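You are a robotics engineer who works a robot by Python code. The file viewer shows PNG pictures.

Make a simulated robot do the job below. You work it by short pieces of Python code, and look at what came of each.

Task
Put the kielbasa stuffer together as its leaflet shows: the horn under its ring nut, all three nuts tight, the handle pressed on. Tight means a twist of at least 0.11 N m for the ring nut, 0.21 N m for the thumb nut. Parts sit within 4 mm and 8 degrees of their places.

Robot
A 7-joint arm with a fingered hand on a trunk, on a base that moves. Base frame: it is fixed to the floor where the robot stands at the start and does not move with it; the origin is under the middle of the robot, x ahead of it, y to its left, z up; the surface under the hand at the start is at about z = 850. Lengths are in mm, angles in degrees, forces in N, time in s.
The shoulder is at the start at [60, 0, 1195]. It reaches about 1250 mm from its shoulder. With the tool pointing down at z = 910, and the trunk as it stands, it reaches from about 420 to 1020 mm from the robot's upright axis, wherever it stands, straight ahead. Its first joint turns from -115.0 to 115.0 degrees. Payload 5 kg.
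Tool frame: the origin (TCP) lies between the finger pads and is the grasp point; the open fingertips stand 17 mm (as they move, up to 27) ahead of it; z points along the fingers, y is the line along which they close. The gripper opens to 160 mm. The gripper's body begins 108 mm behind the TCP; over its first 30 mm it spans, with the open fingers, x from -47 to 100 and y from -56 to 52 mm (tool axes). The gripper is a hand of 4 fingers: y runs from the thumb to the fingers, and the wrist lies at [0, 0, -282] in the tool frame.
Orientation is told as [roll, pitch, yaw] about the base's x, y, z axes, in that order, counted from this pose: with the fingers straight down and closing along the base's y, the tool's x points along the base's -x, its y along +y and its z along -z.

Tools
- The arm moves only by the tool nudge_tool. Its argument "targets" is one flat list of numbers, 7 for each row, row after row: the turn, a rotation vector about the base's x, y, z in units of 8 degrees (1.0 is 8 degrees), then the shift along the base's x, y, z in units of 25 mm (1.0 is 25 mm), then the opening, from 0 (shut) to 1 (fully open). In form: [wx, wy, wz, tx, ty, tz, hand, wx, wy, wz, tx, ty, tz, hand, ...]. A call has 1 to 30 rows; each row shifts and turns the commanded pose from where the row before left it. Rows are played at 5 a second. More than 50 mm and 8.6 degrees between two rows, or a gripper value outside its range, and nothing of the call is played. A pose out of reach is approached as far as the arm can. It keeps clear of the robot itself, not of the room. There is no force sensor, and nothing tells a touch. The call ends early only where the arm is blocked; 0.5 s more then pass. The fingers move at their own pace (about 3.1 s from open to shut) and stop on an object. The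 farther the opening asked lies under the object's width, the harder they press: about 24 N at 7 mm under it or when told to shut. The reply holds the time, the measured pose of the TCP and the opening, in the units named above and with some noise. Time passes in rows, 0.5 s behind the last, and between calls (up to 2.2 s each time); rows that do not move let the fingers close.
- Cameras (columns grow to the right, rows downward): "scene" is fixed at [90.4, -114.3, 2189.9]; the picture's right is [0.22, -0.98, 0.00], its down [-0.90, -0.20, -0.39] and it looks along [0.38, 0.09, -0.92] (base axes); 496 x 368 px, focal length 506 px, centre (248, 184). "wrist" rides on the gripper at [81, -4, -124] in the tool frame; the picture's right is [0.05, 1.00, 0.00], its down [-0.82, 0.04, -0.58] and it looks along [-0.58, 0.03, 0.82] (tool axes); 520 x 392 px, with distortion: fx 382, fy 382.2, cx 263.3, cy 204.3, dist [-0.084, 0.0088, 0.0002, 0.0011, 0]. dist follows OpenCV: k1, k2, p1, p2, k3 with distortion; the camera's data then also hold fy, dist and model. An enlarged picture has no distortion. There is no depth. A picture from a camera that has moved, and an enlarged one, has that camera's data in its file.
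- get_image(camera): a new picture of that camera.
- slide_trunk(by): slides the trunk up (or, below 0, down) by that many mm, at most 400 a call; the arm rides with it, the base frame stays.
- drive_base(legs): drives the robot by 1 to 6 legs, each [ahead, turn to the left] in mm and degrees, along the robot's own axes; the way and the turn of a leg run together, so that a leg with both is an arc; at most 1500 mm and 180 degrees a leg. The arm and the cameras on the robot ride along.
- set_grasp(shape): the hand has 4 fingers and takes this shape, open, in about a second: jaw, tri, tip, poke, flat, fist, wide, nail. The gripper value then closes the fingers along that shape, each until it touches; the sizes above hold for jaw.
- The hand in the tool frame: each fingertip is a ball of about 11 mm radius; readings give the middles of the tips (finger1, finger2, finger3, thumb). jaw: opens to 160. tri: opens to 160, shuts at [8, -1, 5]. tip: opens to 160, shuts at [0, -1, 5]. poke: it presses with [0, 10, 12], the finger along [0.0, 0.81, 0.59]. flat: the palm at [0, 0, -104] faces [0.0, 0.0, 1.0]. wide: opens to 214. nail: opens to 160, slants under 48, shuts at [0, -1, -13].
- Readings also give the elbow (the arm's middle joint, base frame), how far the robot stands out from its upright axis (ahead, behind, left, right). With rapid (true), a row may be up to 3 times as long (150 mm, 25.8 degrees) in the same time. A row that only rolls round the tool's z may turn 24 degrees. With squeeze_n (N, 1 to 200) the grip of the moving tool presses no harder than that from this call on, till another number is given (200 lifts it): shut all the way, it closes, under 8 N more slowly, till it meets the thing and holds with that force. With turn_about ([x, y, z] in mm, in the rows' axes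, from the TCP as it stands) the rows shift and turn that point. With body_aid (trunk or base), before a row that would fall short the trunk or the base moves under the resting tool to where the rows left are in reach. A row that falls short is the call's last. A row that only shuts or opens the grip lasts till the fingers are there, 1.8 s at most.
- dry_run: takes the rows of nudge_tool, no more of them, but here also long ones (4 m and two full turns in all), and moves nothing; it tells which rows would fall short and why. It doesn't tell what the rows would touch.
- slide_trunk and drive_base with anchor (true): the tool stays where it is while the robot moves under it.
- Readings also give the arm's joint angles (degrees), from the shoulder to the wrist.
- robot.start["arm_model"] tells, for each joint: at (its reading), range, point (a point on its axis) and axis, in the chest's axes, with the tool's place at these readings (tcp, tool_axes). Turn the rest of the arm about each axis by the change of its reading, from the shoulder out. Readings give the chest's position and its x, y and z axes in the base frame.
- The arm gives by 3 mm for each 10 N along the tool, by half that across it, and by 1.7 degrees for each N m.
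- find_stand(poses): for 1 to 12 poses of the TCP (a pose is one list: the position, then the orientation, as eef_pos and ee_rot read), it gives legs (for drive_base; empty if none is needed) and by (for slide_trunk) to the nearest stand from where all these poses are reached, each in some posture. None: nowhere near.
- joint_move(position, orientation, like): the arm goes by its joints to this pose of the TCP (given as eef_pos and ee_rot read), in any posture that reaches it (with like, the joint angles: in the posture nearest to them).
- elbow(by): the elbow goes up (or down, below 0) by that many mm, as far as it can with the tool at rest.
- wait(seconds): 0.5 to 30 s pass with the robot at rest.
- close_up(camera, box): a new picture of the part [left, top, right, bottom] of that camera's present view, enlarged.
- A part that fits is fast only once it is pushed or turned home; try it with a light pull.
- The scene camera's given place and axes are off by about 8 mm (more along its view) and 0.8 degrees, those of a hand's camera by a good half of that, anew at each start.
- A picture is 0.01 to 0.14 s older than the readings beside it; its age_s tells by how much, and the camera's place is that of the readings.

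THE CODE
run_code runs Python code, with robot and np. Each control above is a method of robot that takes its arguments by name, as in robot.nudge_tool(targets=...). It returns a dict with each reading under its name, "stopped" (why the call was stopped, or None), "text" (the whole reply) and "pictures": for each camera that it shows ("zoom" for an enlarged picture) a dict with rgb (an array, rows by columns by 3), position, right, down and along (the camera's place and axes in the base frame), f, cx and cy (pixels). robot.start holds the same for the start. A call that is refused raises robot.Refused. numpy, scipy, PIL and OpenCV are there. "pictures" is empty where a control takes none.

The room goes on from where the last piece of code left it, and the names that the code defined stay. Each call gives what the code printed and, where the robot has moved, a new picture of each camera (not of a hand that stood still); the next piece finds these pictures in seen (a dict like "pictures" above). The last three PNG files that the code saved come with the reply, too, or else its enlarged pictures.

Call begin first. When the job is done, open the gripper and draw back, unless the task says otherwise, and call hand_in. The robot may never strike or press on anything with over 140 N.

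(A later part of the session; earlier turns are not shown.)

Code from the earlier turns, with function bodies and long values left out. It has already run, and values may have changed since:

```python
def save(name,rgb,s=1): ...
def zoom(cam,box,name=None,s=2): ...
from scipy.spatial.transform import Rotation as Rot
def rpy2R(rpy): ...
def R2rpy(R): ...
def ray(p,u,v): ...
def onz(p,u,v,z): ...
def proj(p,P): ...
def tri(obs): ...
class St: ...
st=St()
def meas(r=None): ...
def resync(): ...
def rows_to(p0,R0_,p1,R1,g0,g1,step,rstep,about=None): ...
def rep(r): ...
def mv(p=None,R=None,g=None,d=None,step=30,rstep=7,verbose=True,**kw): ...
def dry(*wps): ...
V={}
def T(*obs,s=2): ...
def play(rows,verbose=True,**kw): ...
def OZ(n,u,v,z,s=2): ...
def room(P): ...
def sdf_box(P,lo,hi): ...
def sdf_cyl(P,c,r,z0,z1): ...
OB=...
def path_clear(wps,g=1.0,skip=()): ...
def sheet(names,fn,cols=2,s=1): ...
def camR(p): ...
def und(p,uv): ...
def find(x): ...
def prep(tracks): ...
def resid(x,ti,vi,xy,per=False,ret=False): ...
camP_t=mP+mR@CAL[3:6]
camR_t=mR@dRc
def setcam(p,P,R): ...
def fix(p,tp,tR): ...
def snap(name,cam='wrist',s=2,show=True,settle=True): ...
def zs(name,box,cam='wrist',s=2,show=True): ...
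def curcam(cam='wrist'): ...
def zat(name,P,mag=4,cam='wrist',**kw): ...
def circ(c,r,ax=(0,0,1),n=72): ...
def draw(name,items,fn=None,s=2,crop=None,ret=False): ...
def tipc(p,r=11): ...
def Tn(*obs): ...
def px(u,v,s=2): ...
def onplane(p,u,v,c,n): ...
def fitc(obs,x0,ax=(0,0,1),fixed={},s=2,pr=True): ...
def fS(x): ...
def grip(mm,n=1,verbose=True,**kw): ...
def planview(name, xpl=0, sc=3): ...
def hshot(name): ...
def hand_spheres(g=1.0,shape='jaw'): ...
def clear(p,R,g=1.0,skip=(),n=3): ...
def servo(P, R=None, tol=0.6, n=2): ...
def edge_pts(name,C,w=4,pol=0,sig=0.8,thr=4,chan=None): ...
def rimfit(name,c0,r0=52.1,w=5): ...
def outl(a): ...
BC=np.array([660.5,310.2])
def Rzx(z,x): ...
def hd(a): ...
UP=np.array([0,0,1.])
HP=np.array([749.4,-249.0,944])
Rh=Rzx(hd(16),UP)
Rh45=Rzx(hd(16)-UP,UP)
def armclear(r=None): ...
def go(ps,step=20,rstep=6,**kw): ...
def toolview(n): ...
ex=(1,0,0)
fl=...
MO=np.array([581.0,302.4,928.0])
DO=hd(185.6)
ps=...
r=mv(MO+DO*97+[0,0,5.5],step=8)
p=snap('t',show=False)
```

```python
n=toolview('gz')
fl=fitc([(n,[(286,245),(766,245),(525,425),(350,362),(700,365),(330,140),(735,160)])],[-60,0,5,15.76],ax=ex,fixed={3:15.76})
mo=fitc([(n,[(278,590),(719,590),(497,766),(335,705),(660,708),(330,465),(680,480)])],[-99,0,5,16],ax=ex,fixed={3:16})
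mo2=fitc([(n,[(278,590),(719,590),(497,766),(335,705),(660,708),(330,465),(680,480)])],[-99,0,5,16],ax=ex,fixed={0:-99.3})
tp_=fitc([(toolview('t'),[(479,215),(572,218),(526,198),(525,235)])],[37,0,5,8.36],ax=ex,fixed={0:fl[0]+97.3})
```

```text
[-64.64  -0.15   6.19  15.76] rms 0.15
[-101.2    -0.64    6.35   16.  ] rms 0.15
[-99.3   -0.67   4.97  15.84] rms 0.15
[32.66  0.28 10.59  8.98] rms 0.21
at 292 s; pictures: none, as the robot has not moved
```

```python
def tmv(d,**kw): return mv(d=st.R@np.array(d,float),**kw)
tmv([-19,-0.5,0.3],step=4);p=snap('t',show=False);print('mouth in tool',p['tR'].T@(MO-p['tp']))
zs('z0',[185,262,315,360],show=False)
tmv([-4,0,0],step=1);p=snap('t',show=False);print('mouth in tool',p['tR'].T@(MO-p['tp']))
zs('z1',[185,262,315,360],show=False)
tmv([-3,0,0],step=1);p=snap('t',show=False);print('mouth in tool',p['tR'].T@(MO-p['tp']))
zs('z2',[185,262,315,360],show=False)
sheet(['gz','z0','z1','z2'],'a.png')
```

```text
t=293.1 pos [502.3 294.2 933.3] rot [-0.2  0.1  5.6] open 15.3 | err [-1.12 -0.09  0.1 ] [-0.21  0.08  0.  ] | stop None
mouth in tool [-79.84   0.42   5.43]
t=294.8 pos [507.6 293.6 933.7] rot [-0.2  0.1  5.6] open 15.3 | err [ 0.2  -1.08  0.5 ] [-0.21  0.08  0.  ] | stop None
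mouth in tool [-74.47   1.15   4.69]
t=296.4 pos [509.6 295.9 933.6] rot [-0.2  0.2  5.6] open 15.3 | err [-0.79  0.93  0.4 ] [-0.22  0.18  0.  ] | stop None
mouth in tool [-72.02   0.06   4.84]
at 297 s; pictures: scene, wrist, a.png
```

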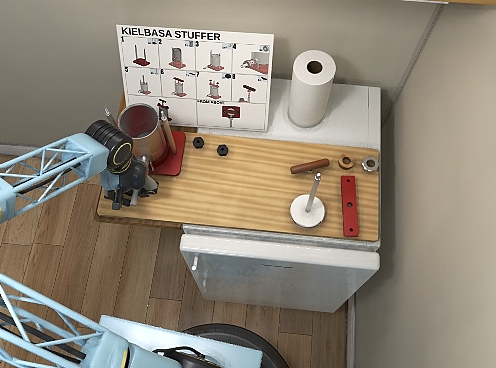

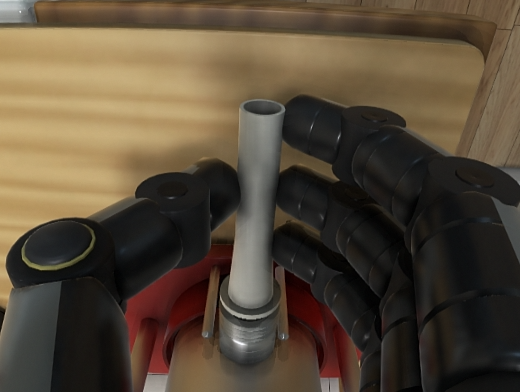

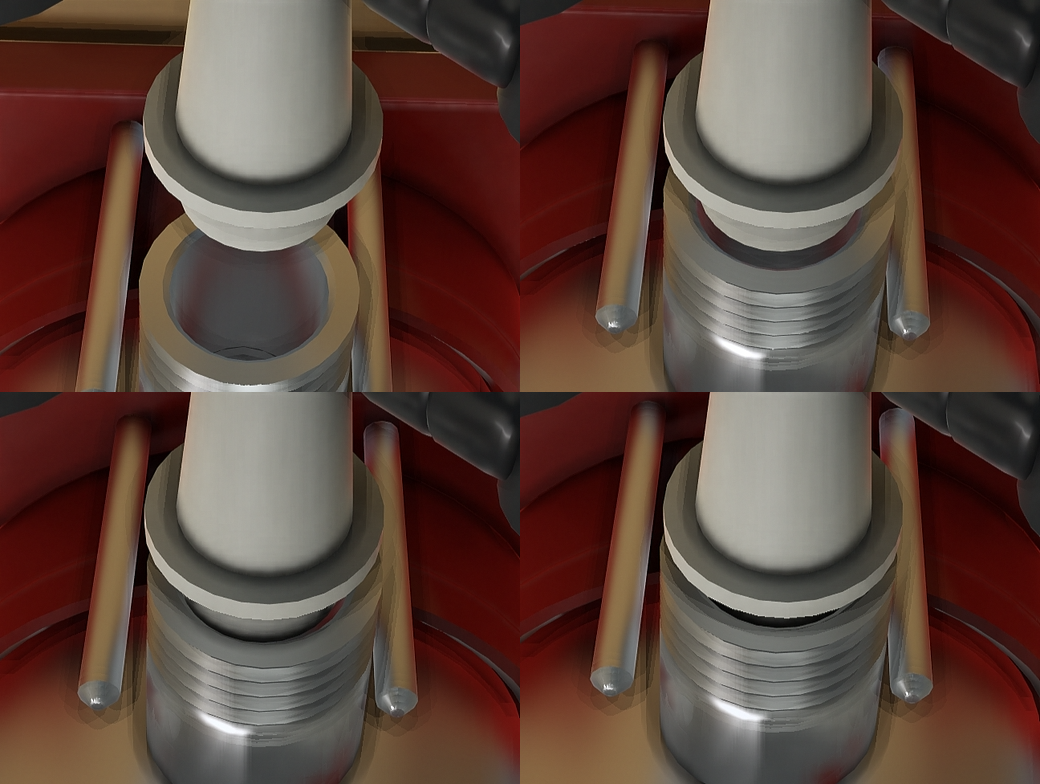

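```python
for i,dx in enumerate((-4,-2,-2)):
    tmv([dx,0,0],step=1);p=snap('t',show=False);print('mouth in tool',p['tR'].T@(MO-p['tp']))
    zs('y%d'%i,[185,262,315,360],show=False)
sheet(['z2','y0','y1','y2'],'a.png')
```

```text
t=298.3 pos [513.6 296.1 933.4] rot [-0.2  0.2  5.7] open 15.3 | err [-0.77  0.74  0.2 ] [-0.22  0.18  0.1 ] | stop None
mouth in tool [-67.41  -0.38   4.62]
t=299.7 pos [515.8 295.9 933.2] rot [-0.2  0.1  5.6] open 15.3 | err [-0.56  0.34  0.  ] [-0.21  0.08  0.  ] | stop None
mouth in tool [-65.43   0.61   4.4 ]
t=301.0 pos [517.5 295.1 932.6] rot [-0.2  0.2  5.6] open 13.8 | err [-0.85 -0.65 -0.6 ] [-0.22  0.18  0.  ] | stop None
mouth in tool [-64.97  -0.1    4.44]
at 302 s; pictures: scene, wrist, a.png
```

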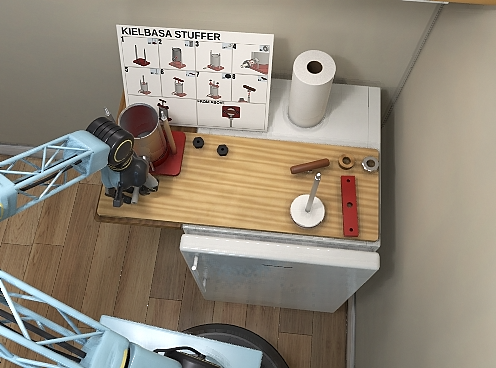

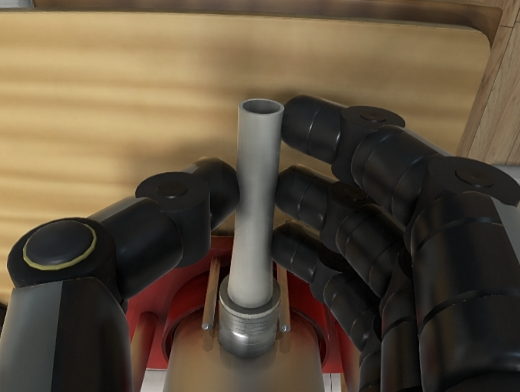

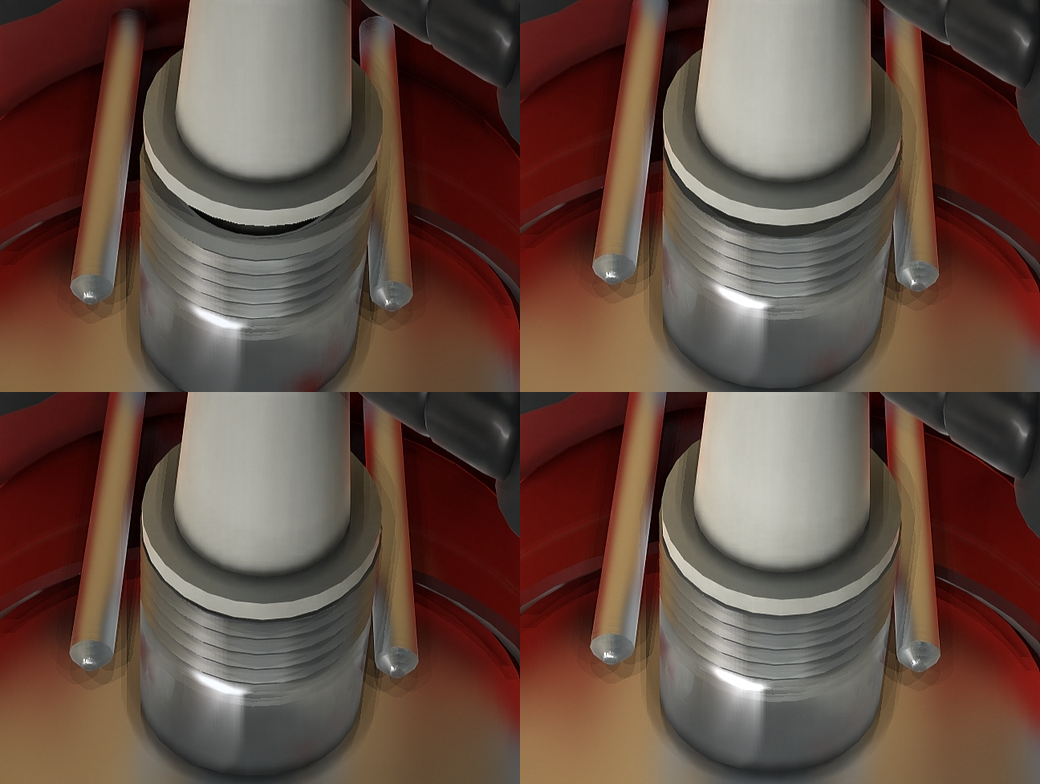

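```python
tmv([-2,0,0],step=1);p=snap('t',show=False);print('mouth in tool',p['tR'].T@(MO-p['tp']));zs('y0',[185,262,315,360],show=False)
tmv([3.5,0,0],step=1);p=snap('t',show=False);print('mouth in tool',p['tR'].T@(MO-p['tp']));zs('y1',[185,262,315,360],show=False)
tmv([2,0,0],step=1);p=snap('t',show=False);print('mouth in tool',p['tR'].T@(MO-p['tp']));zs('y2',[185,262,315,360],show=False)
sheet(['y0','y1','y2'],'a.png')
```

```text
t=302.4 pos [517.9 294.6 932.4] rot [-0.2  0.2  5.7] open 13.8 | err [-2.44 -1.35 -0.8 ] [-0.22  0.18  0.1 ] | stop None
mouth in tool [-63.83   0.95   3.59]
t=303.9 pos [516.8 297.  933. ] rot [-0.2  0.1  5.7] open 13.0 | err [-0.06  1.39 -0.2 ] [-0.21  0.08  0.1 ] | stop None
mouth in tool [-64.39  -1.01   4.34]
t=305.2 pos [514.3 295.6 933.1] rot [-0.1  0.2  5.7] open 12.9 | err [-0.57  0.19 -0.1 ] [-0.12  0.19  0.1 ] | stop None
mouth in tool [-66.86   0.17   4.27]
at 306 s; pictures: scene, wrist, a.png
```

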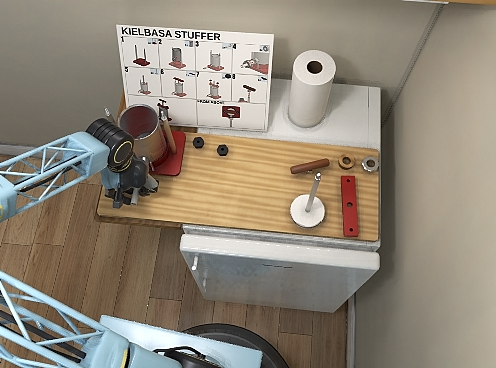

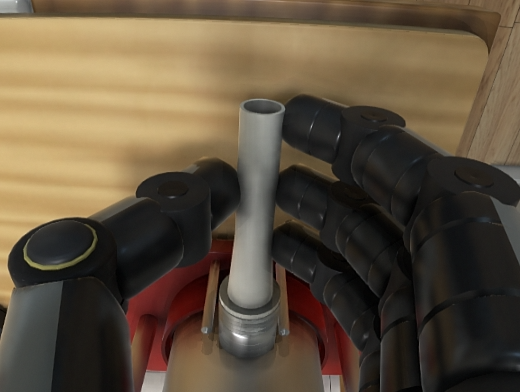

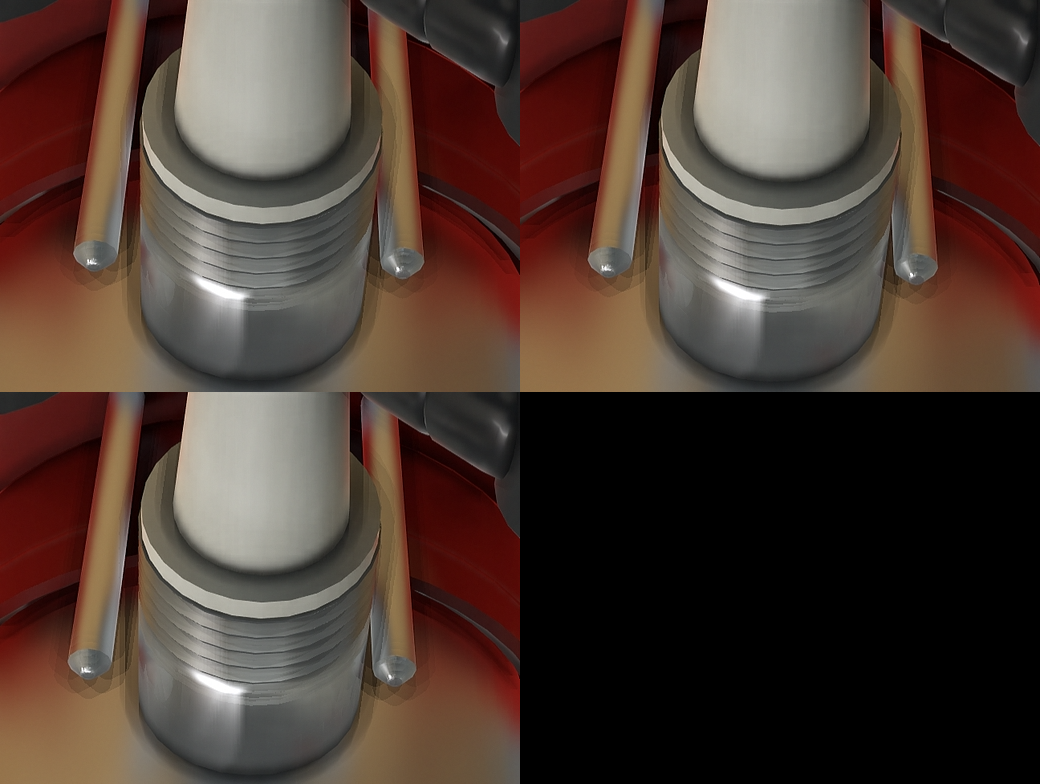

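```python
tmv([-1.5,0,0],step=1)
grip(24,2);snap('ga',show=False)
grip(50,2)
r=mv(d=[0,0,40],step=8);snap('n1')
r=mv([500,290,1040],[0,-5,5.6],step=10);snap('n2')
zat('s',MO+DO*40,4,'scene')
```

```text
t=306.4 pos [515.3 294.9 933.2] rot [-0.1  0.2  5.8] open 12.9 | err [-1.06 -0.66  0.  ] [-0.12  0.19  0.2 ] | stop None
open 23.2 [[29.6, 21.7, 6.8], [0.1, 22.0, 5.7], [-30.2, 22.0, 6.7], [-0.1, -23.7, 4.6]]
open 49.3 [[30.4, 36.7, 6.9], [-0.1, 36.5, 5.3], [-30.7, 35.9, 7.1], [-0.2, -37.4, 3.8]]
t=311.1 pos [516.1 295.7 971.9] rot [-0.2  0.2  5.7] open 49.3 | err [-0.26  0.14 -1.3 ] [-0.22  0.18  0.1 ] | stop None
t=313.5 pos [ 499.   290.5 1038.9] rot [-0.3 -4.9  5.7] open 49.3 | err [-1.   0.5 -1.1] [-0.31  0.07  0.07] | stop None
at 314 s; pictures: scene, wrist, n1.png, n2.png, s.png
```

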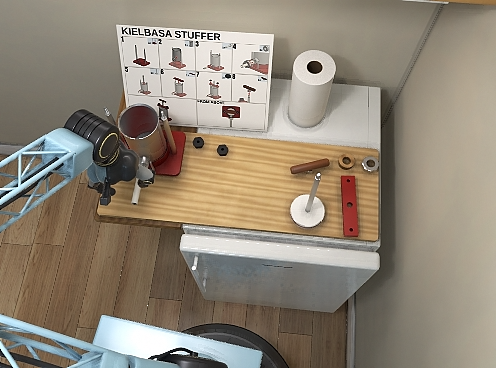

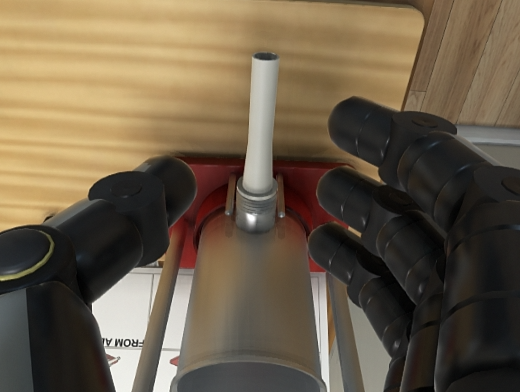

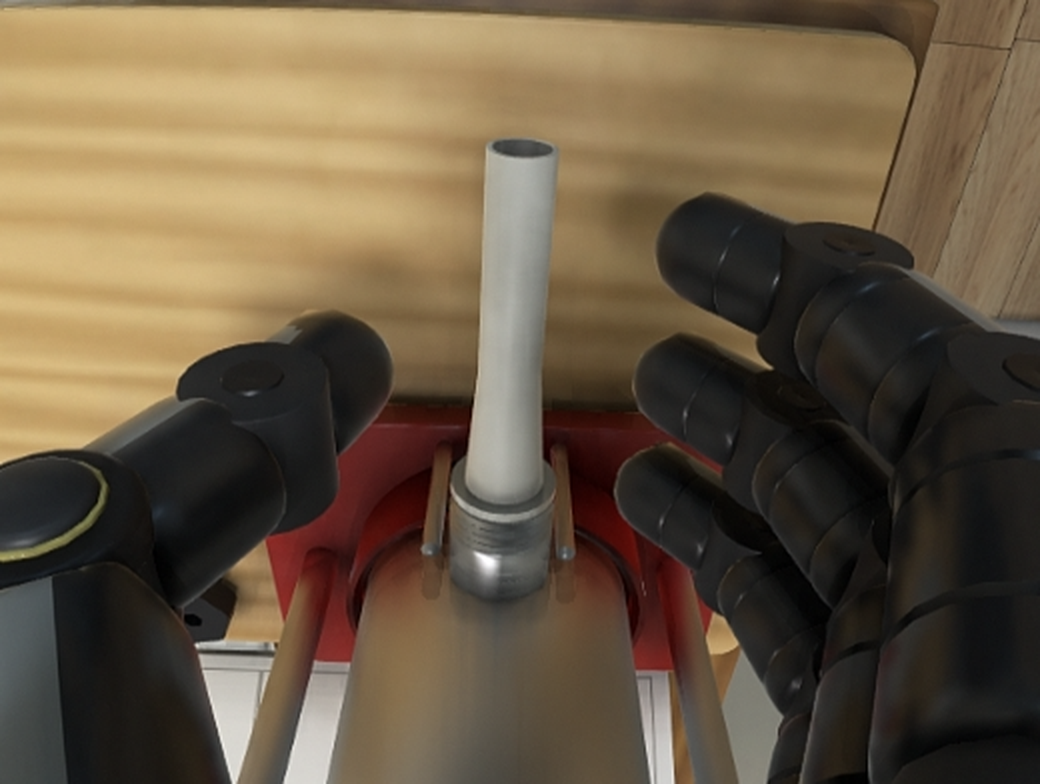

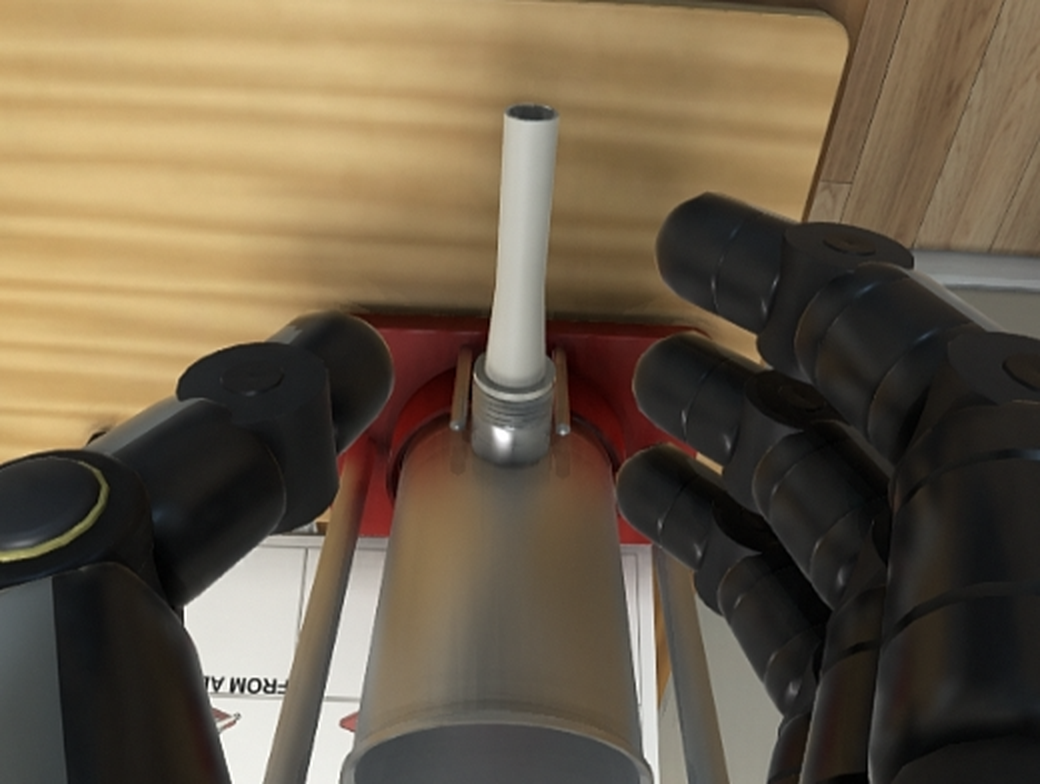

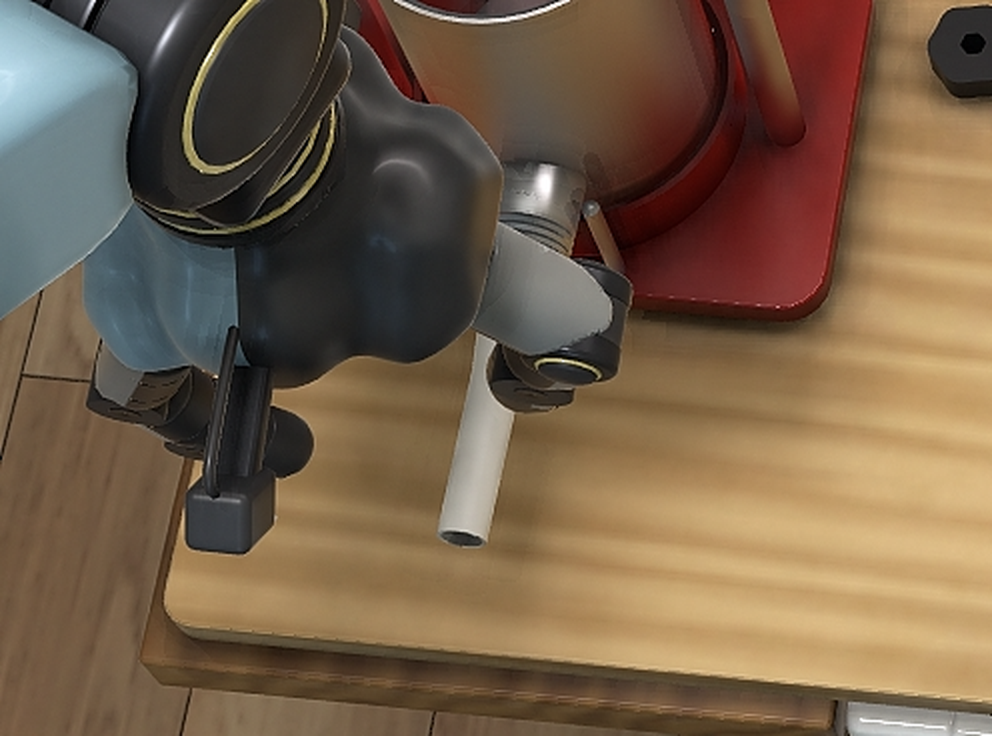

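```python
tip=T(('n1',521,148),('n2',531,113),('s',463,539));print(tip)
flg=fitc([('n1',[(450,484),(556,488),(502,517)]),('n2',[(473,370),(555,374),(514,396)])],[578,302,928,15.76],ax=DO,fixed={3:15.76})
dd=tip[0]-flg[:3];print(dd,np.linalg.norm(dd),np.degrees(np.arctan2(dd[1],dd[0])))
def sdf_seg(P,a,b,r):
    a=np.array(a,float);b=np.array(b,float);t=np.clip((P-a)@(b-a)/((b-a)@(b-a)),0,1);return np.linalg.norm(P-a-t[:,None]*(b-a),axis=1)-r
OB['horn']=lambda P:sdf_seg(P,MO,MO+DO*96,9)
OB['plate']=lambda P:sdf_box(room(P)-room([*BC,0])[0],[-69,-98,860],[69,98,885])
OB['holder']=lambda P:sdf_cyl(P,(749.6,-249),22,850,881)
OB['bar']=lambda P:sdf_seg(P,[540,-292,866],[697,-261,866],20)
OB['handle']=lambda P:sdf_seg(P,[738,-205,897],[700,-115,897],12)
AL=28
def nutpose(c,phi,al=AL,n=None):
    n=DO if n is None else n
    R=Rot.from_rotvec(-n*phi,degrees=True).as_matrix()@Rzx(-n*np.cos(np.radians(al))-UP*np.sin(np.radians(al)),-UP)
    return np.array(c)-R@[0,0,5],R
st.shape='tip'
for phi in (-15,-10,0,30,45,55,60,65):
    print(phi,clear(*nutpose(MO+DO*2,phi),g=56/160,n=4))
RP=rpy2R([0,AL,118.5]);RC=np.array([754.3,-317,879]);print('pick',clear(RC-RP@[0,0,5],RP,g=58/160,n=6))
dry(nutpose(MO+DO*125+[0,0,60],0),nutpose(MO+DO*125,0),nutpose(MO,0),nutpose(MO,55),nutpose(MO,-10))
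```

```text
(array([480.53, 291.07, 928.08]), [0.69, 0.24, 0.91])
[577.3  300.84 929.4   15.76] rms 0.25
[-96.77  -9.77  -1.32] 97.27202659905551 -174.23495480899132
-15 [(1, 'board', 16), (7, 'horn', 3), (23, 'plate', 11), (26, 'barrel', 11)]
-10 [(7, 'horn', 3), (11, 'board', 16), (27, 'barrel', 11), (27, 'plate', 11)]
0 [(7, 'horn', 3), (27, 'barrel', 11), (33, 'board', 16), (33, 'plate', 11)]
30 [(7, 'horn', 3), (14, 'plate', 21), (25, 'barrel', 11), (29, 'board', 21)]
45 [(7, 'horn', 3), (8, 'plate', 21), (19, 'board', 23), (23, 'barrel', 11)]
55 [(5, 'plate', 21), (7, 'horn', 3), (8, 'board', 23), (21, 'barrel', 11)]
60 [(2, 'board', 23), (4, 'plate', 21), (7, 'horn', 3), (20, 'barrel', 11)]
65 [(-2, 'board', 23), (3, 'plate', 21), (7, 'horn', 3), (20, 'barrel', 11)]
pick [(1, 'board', 11), (24, 'holder', 22), (31, 'bar', 7), (50, 'rwall', 16), (51, 'handle', 3), (54, 'plunger', 0)]
would fall short: row 1, 2, 3 (row 1: the arm would meet the robot's body; short by 49.0 mm and 41.0 degrees; another posture of the arm reaches the last pose; with body_aid the robot looks for a place from which the rows are in reach)
fingertips at the last pose, as now bent (base frame): [[566.0, 332.0, 895.0], [579.0, 338.0, 921.0], [593.0, 344.0, 947.0], [584.0, 266.0, 935.0]]
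at 314 s; pictures: scene, wrist
```

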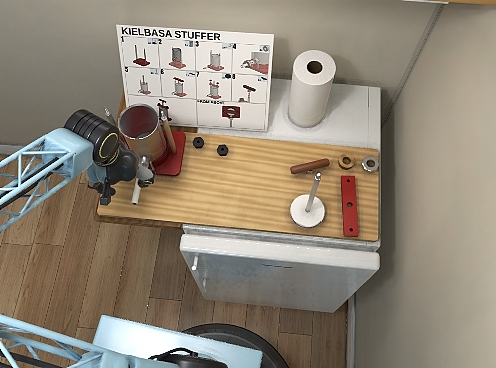

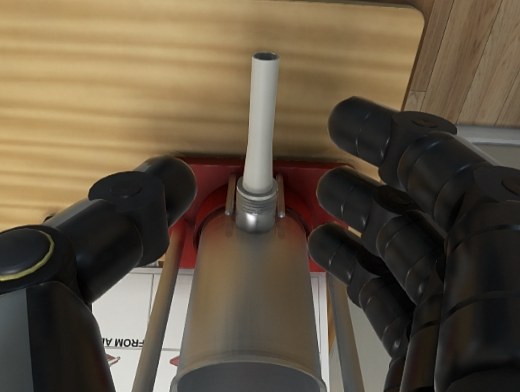

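```python
MO=np.array([580.4,301.2,928.2]);DO=hd(185.8)
def pl(pR): return [float(x) for x in np.r_[pR[0],R2rpy(pR[1])]]
PS=[nutpose(MO+DO*125+[0,0,60],0),nutpose(MO+DO*125,0),nutpose(MO,0),nutpose(MO,50),nutpose(MO,-10)]
r=robot.find_stand(poses=[pl(x) for x in PS]);print(r['text'])
r=robot.find_stand(poses=[pl(x) for x in PS+[(RC-RP@[0,0,5],RP)]]);print(r['text'])
save('a.png',V['c4']['rgb'],2)
print(room(onz(V['c4'],292,294,0)),room(onz(V['c4'],330,205,0)),room(onz(V['c4'],285,390,0)),room(onz(V['c4'],240,391,0)),room(onz(V['c3'],10,190,0)))
```

```text
legs: [[0.0, -90.0], [75.0, 0.0], [0.0, 90.0]]
by: 0.0
legs: [[0.0, -90.0], [75.0, 0.0], [0.0, 90.0]]
by: 0.0
[[-665.9 -565.6    0. ]] [[-105.53 -532.44   -0.  ]] [[-1554.74  -839.1      0.  ]] [[-1650.67  -561.47     0.  ]] [[-355.27  266.83    0.  ]]
at 314 s; pictures: scene, wrist, a.png
```

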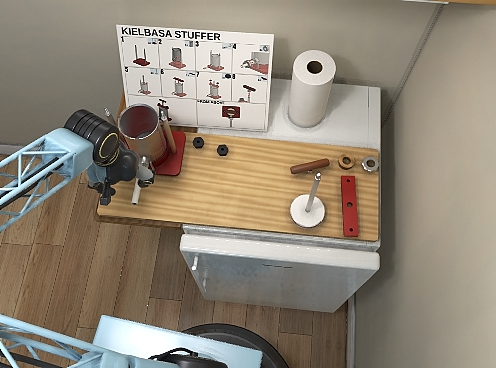

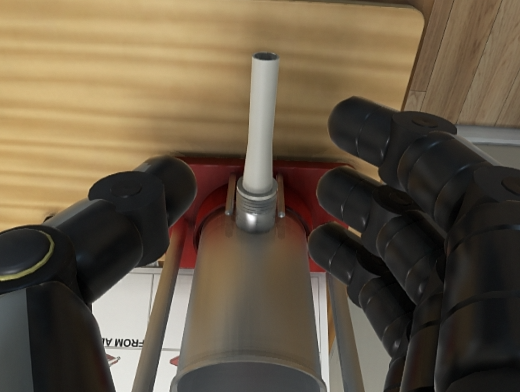

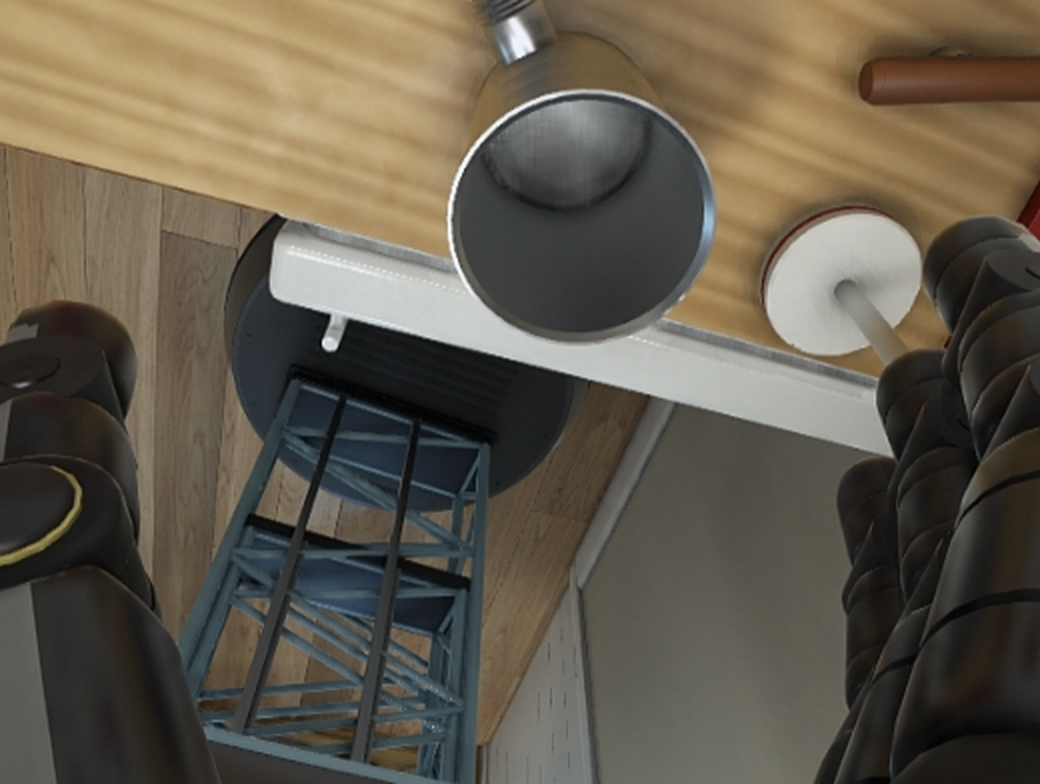

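```python
r=mv([500,260,1130],[0,0,5.6],step=15)
def shape(s):
    st.last=robot.set_grasp(shape=s);st.g=1.0;st.shape=s
shape('tip');grip(58,3)
PK=RC-RP@[0,0,5]
ps=[([540,80,1200],[0,0,40]),([640,-100,1190],[0,0,118.5]),([730,-250,1150],[0,10,118.5]),(PK+[0,0,170],RP),(PK+[0,0,60],RP),(PK,RP)]
path_clear(ps,g=58/160);r=dry(*ps)
```

```text
t=315.8 pos [ 499.   259.1 1128.4] rot [-0.2 -0.2  5.7] open 49.3 | err [-1.  -0.9 -1.6] [-0.18 -0.22  0.1 ] | stop None
open 58.5 [[30.6, 123.2, -12.6], [0.5, 38.9, 5.9], [-29.9, 122.9, -13.6], [0.4, -42.5, 4.0]]
[ 540.   80. 1200.] [(121, 'postL', 6), (122, 'barrel', 11), (125, 'shelf', 0)]
[ 640. -100. 1190.] [(46, 'shelf', 0), (57, 'plunger', 11), (189, 'towel', 21)]
[ 730. -250. 1150.] [(20, 'shelf', 0), (46, 'plunger', 6), (110, 'rwall', 16)]
[ 753.18 -314.94 1053.41] [(20, 'shelf', 0), (50, 'rwall', 16), (101, 'plunger', 7)]
[ 753.18 -314.94  943.41] [(50, 'rwall', 16), (59, 'holder', 21), (61, 'board', 11)]
[ 753.18 -314.94  883.41] [(1, 'board', 11), (24, 'holder', 22), (31, 'bar', 7)]
every row is in reach
fingertips at the last pose, as now bent (base frame): [[655.0, -392.0, 909.0], [720.0, -336.0, 878.0], [630.0, -345.0, 881.0], [791.0, -296.0, 880.0]]
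at 320 s; pictures: scene, wrist
```

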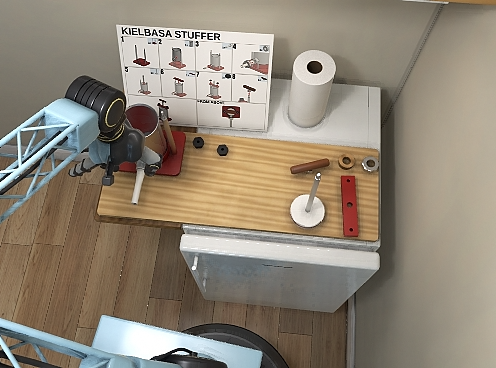

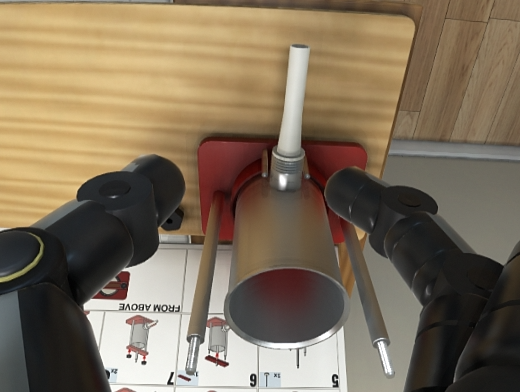

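```python
ps=[([540,80,1200],[0,0,40]),([610,-100,1200],[0,0,118.5]),([670,-280,1190],[0,20,118.5]),([730,-310,1090],RP),(PK+[0,0,120],RP)]
path_clear(ps,g=58/160);r=dry(*ps)
if 'every row' in r['text']: go(ps,step=15)
```

```text
[ 540.   80. 1200.] [(121, 'postL', 6), (122, 'barrel', 11), (125, 'shelf', 0)]
[ 610. -100. 1200.] [(59, 'plunger', 11), (75, 'shelf', 0), (201, 'postR', 6)]
[ 670. -280. 1190.] [(46, 'plunger', 11), (74, 'shelf', 0), (90, 'rwall', 16)]
[ 730. -310. 1090.] [(57, 'rwall', 16), (75, 'shelf', 0), (103, 'plunger', 3)]
[ 753.18 -314.94 1003.41] [(50, 'rwall', 16), (98, 'plunger', 3), (105, 'towel', 23)]
every row is in reach
fingertips at the last pose, as now bent (base frame): [[655.0, -392.0, 1029.0], [720.0, -336.0, 998.0], [630.0, -345.0, 1001.0], [791.0, -296.0, 1000.0]]
t=323.6 pos [ 541.3   77.2 1200.1] rot [-0.4  0.1 40.1] open 58.6 | err [ 1.3 -2.8  0.1] [-0.37 -0.18  0.1 ] | stop None
    elbow [132.3, 243.6, 1625.8] [-83.0, 30.5, -93.3, 118.7, -146.9, -66.8, 24.8] [(127, 'shelf'), (366, 'plunger'), (368, 'postR')]
t=326.8 pos [ 611.3 -101.9 1199. ] rot [ -0.2  -0.1 118.9] open 58.6 | err [ 1.3 -1.9 -1. ] [ 0.18 -0.13  0.4 ] | stop None
    elbow [256.4, 157.4, 1628.9] [-48.2, 28.5, -76.1, 109.0, -149.4, -66.8, -68.1] [(78, 'shelf'), (297, 'plunger'), (299, 'rwall')]
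t=330.3 pos [ 670.5 -278.3 1190.6] rot [  0.   20.3 118.7] open 58.6 | err [0.5 1.7 0.6] [-0.26 -0.14  0.2 ] | stop None
    elbow [339.0, 145.4, 1587.9] [-35.4, 37.3, -76.2, 105.6, -144.5, -49.4, -80.4] [(79, 'shelf'), (208, 'rwall'), (269, 'plunger')]
t=332.6 pos [ 730.1 -309.1 1090.2] rot [ -0.1  27.8 118.5] open 58.6 | err [0.1 0.9 0.2] [0.22 0.02 0.05] | stop None
    elbow [405.0, 140.7, 1527.2] [-27.9, 46.4, -65.9, 105.1, -135.4, -34.6, -82.7] [(112, 'shelf'), (168, 'plunger'), (202, 'rwall')]
t=334.4 pos [ 755.4 -315.  1003.9] rot [ -0.1  27.8 118.5] open 58.6 | err [ 2.22 -0.06  0.49] [0.22 0.02 0.05] | stop None
    elbow [448.9, 123.4, 1483.8] [-22.5, 52.2, -58.0, 103.1, -129.8, -29.1, -84.5] [(107, 'plunger'), (137, 'shelf'), (188, 'towel')]
at 334 s; pictures: scene, wrist
```

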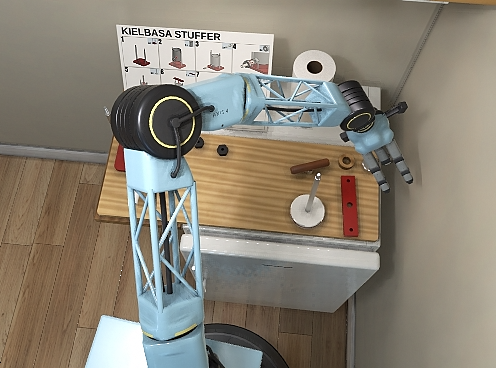

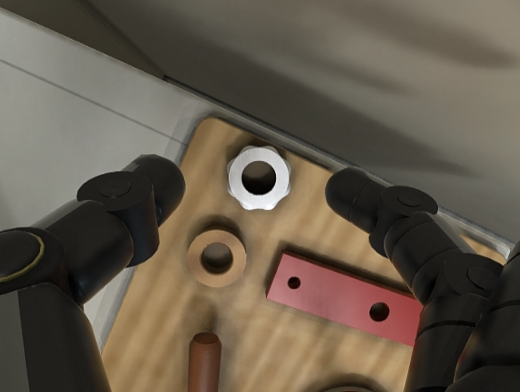

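```python
go([(PK+[0,0,70],RP),(PK+[0,0,35],RP)],step=10)
p=snap('t',show=False);zat('r1',RC+[0,0,5],3,show=False)
draw('r1',[circ([754.3,-317,884],12.6),circ([754.3,-317,884],21.8)]+[np.array([[754.3,-317,882]+hd(6+45*k)*24.7]) for k in range(8)])
print(p['tp']+p['tR']@[0,0,5])
```

```text
t=335.8 pos [ 755.3 -314.3  953.6] rot [ -0.1  27.8 118.5] open 58.6 | err [2.12 0.64 0.19] [0.22 0.02 0.05] | stop None
    elbow [470.7, 108.7, 1465.6] [-19.8, 54.5, -53.2, 103.6, -126.3, -24.5, -86.7] [(71, 'plunger'), (145, 'shelf'), (155, 'towel')]
t=337.1 pos [ 755.6 -314.6  917.4] rot [ -0.2  27.8 118.5] open 58.6 | err [ 2.42  0.34 -1.01] [ 0.26 -0.06  0.09] | stop None
    elbow [480.6, 98.3, 1450.0] [-17.8, 56.3, -49.8, 103.5, -124.0, -21.4, -88.3] [(50, 'plunger'), (137, 'towel'), (150, 'shelf')]
[ 755.83 -316.28  912.9 ]
at 338 s; pictures: scene, wrist, r1.png
```

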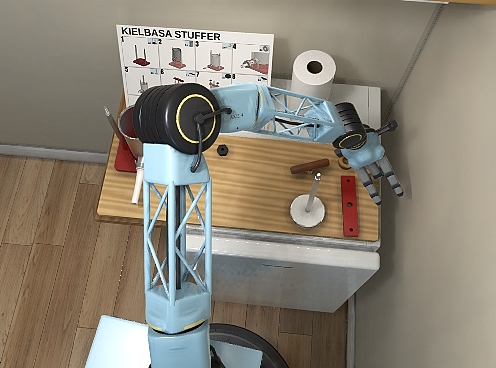

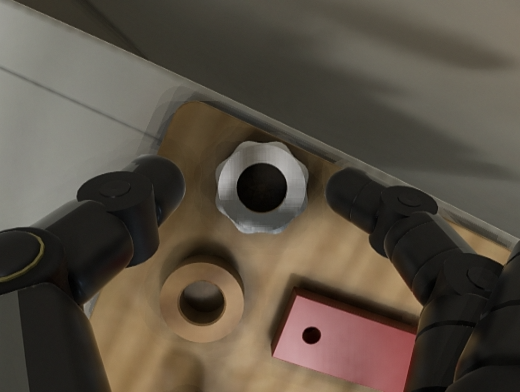

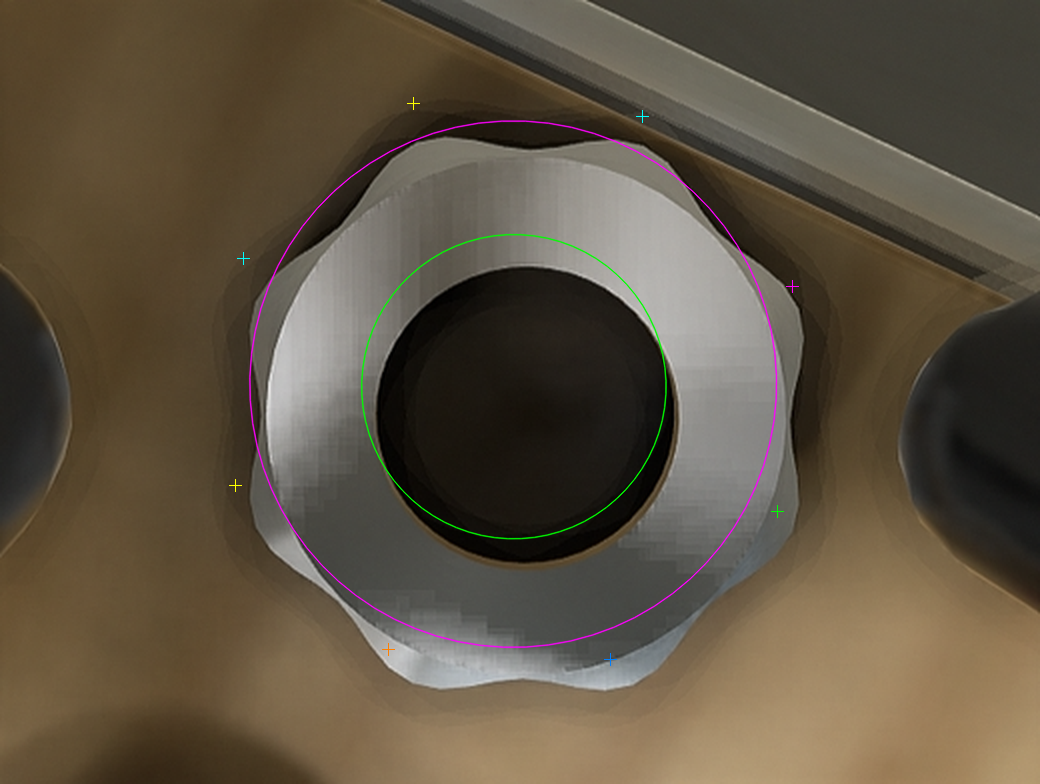

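```python
nc=fitc([('r1',[(375,417),(680,417),(527,266),(527,569)])],[754,-317,884,12.6],fixed={2:884})
print('bar hole',onz(p,311.5,335,879.2),'holder',onz(p,202,301,881))
lob=[OZ('r1',u,v,881)-nc[:3] for u,v in [(425,139),(635,142),(802,312),(796,522),(628,688),(418,686),(253,520),(255,305)]]
print([round(np.degrees(np.arctan2(l[1],l[0]))%45,1) for l in lob],[round(np.hypot(*l[:2]),1) for l in lob])
```

```text
[ 751.94 -315.39  884.     12.62] rms 0.03
bar hole [ 687.45 -261.39  879.2 ] holder [ 747.8  -248.74  881.  ]
[np.float64(6.6), np.float64(9.9), np.float64(7.1), np.float64(9.8), np.float64(6.8), np.float64(9.6), np.float64(7.2), np.float64(9.1)] [np.float64(24.5), np.float64(24.5), np.float64(24.7), np.float64(24.7), np.float64(24.9), np.float64(24.9), np.float64(24.7), np.float64(24.5)]
at 338 s; pictures: none, as the robot has not moved
```

```python
def rot_about(P,rv,d=(0,0,0),**kw):
    dR=Rot.from_rotvec(rv,degrees=True).as_matrix()
    return mv(np.array(P)+dR@(st.p-P)+np.array(d),dR@st.R,**kw)
rot_about(st.p+st.R@[0,0,5],[0,0,2.2],[-3.9,0.9,0])
r=mv(d=[0,0,-22],step=5);print(armclear())
p=snap('t',show=False);zat('r1',np.r_[nc[:3]],2.5)
print(p['tp']+p['tR']@[0,0,5])
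```

```text
t=338.3 pos [ 750.8 -314.2  919.6] rot [ -0.1  27.9 120.8] open 58.6 | err [ 1.6  -0.12  1.19] [ 0.13 -0.02  0.15] | stop None
t=339.6 pos [ 749.9 -313.   896.8] rot [  0.   27.9 120.8] open 58.6 | err [0.7  1.08 0.39] [0.09 0.05 0.1 ] | stop None
[(33, 'plunger'), (137, 'towel'), (152, 'shelf')]
[ 751.48 -315.31  891.87]
at 340 s; pictures: scene, wrist, r1.png
```

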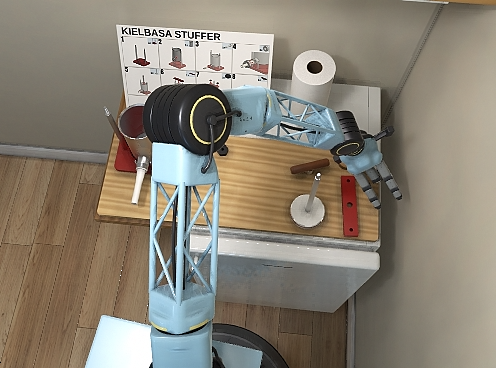

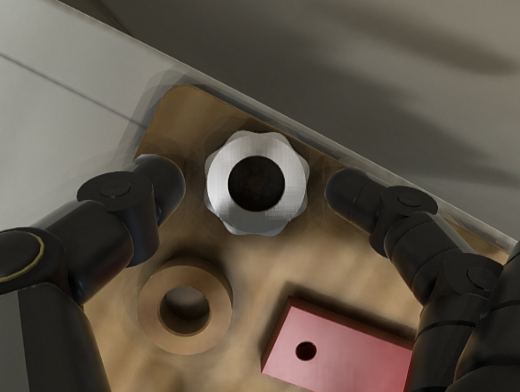

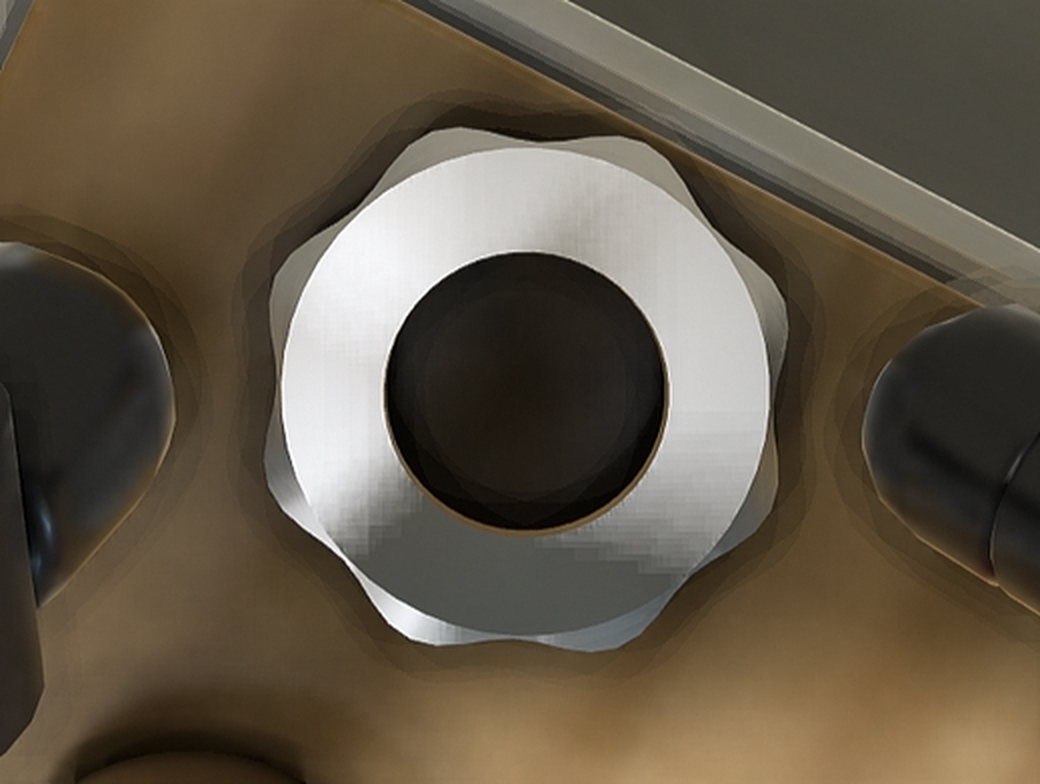

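```python
nc=fitc([('r1',[(384,393),(671,393),(527,251),(527,537)])],[754,-317,884,12.6],fixed={3:12.61})
e=nc[:3]-[0,0,5]-(p['tp']+p['tR']@[0,0,5]);print(e)
r=mv(d=[e[0],e[1],-12.6],step=3);print(r['fingertips'])
p=snap('ga',show=False);print(p['tp']+p['tR']@[0,0,5])
grip(46,2,squeeze_n=20);snap('gb',show=False)
grip(39,2);snap('gc',show=False)
grip(34,2);snap('gd',show=False)
sheet(['ga','gb','gc','gd'],'a.png')
```

```text
[ 751.97 -315.85  884.98   12.61] rms 0.01
[  0.49  -0.55 -11.88]
t=341.3 pos [ 751.9 -313.4  885.5] rot [ -0.2  28.  120.7] open 58.5 | err [2.21 1.23 1.69] [ 0.09 -0.15  0.09] | stop None
[[30.6, 123.2, -12.6], [0.5, 38.9, 5.9], [-29.9, 122.9, -13.6], [0.4, -42.5, 4.0]]
[ 752.39 -315.07  881.43]
open 45.2 [[30.0, 116.8, -7.8], [0.6, 29.0, 4.2], [-30.8, 117.4, -7.9], [-0.5, -36.3, 3.0]]
open 42.6 [[30.1, 105.9, 0.1], [-0.2, 29.7, 5.8], [-30.4, 110.9, -4.1], [-0.4, -35.7, 4.0]]
open 42.1 [[29.8, 95.1, 4.3], [-0.2, 29.7, 5.8], [-30.6, 107.6, -2.3], [0.0, -33.9, 4.3]]
at 346 s; pictures: scene, wrist, a.png
```

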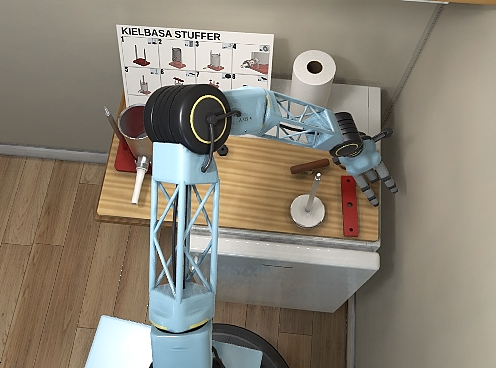

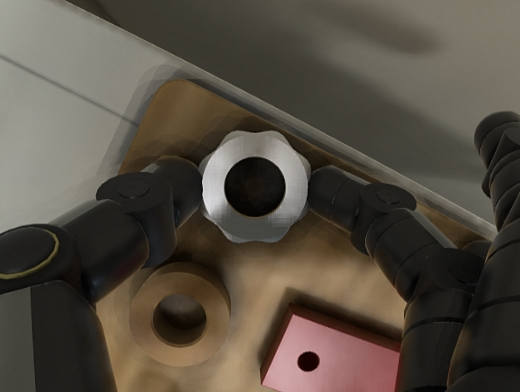

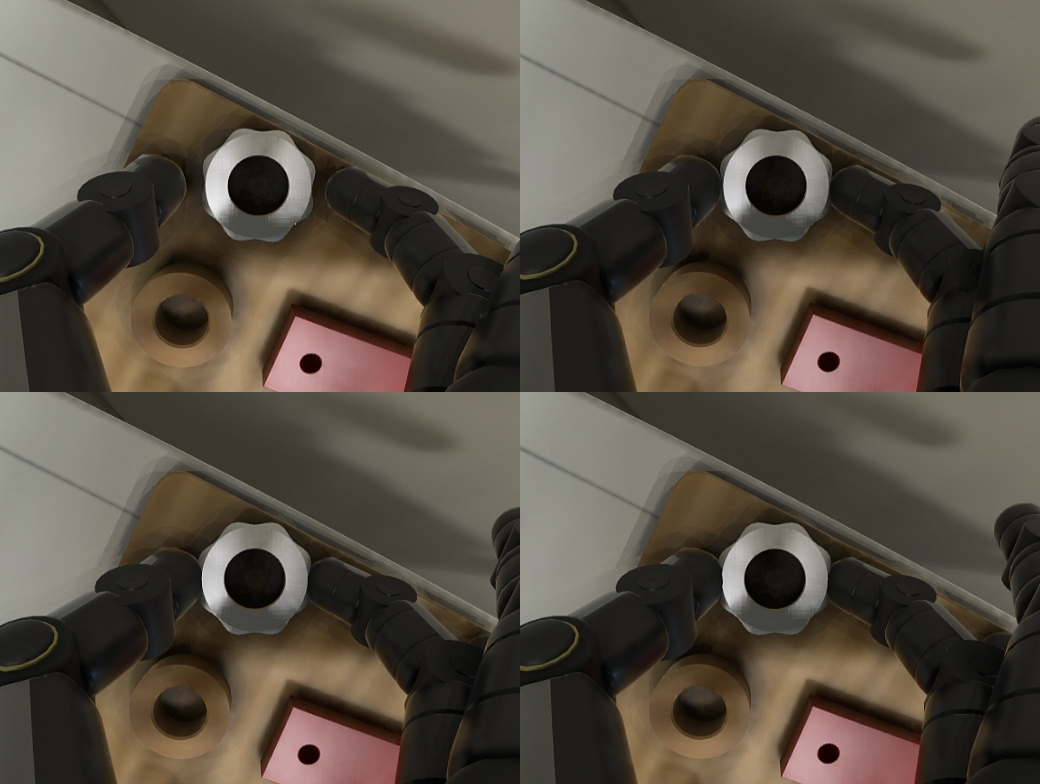

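```python
zs('ra',[190,135,325,237],show=False)
r=mv(d=[0,0,10],step=2.5);print(r['fingertips'])
r=mv(d=[0,0,25],step=5);print(r['fingertips'])
st.last=robot.wait(seconds=2);print(st.last['fingertips'],st.last['opening'])
zs('rb',[190,135,325,237],show=False)
save('a.png',np.hstack([V['ra']['rgb'],V['rb']['rgb']]));save('b.png',V['rb']['rgb'],2)
```

```text
t=347.6 pos [ 751.4 -314.9  893.3] rot [  0.   27.9 120.7] open 41.9 | err [ 1.71 -0.27 -0.51] [ 0.09  0.05 -0.  ] | stop None
[[29.8, 95.1, 4.3], [-0.2, 29.7, 5.8], [-29.2, 100.2, 2.8], [0.0, -33.9, 4.3]]
t=349.1 pos [ 751.6 -315.5  919.1] rot [  0.   27.9 120.7] open 41.9 | err [ 1.91 -0.87  0.29] [ 0.09  0.05 -0.  ] | stop None
[[29.8, 95.1, 4.3], [-0.2, 29.7, 5.8], [-30.2, 98.2, 4.1], [0.0, -33.9, 4.3]]
[[29.8, 95.1, 4.3], [-0.2, 29.7, 5.8], [-30.2, 98.2, 4.1], [0.0, -33.9, 4.3]] 41.9
at 351 s; pictures: scene, wrist, a.png, b.png
```

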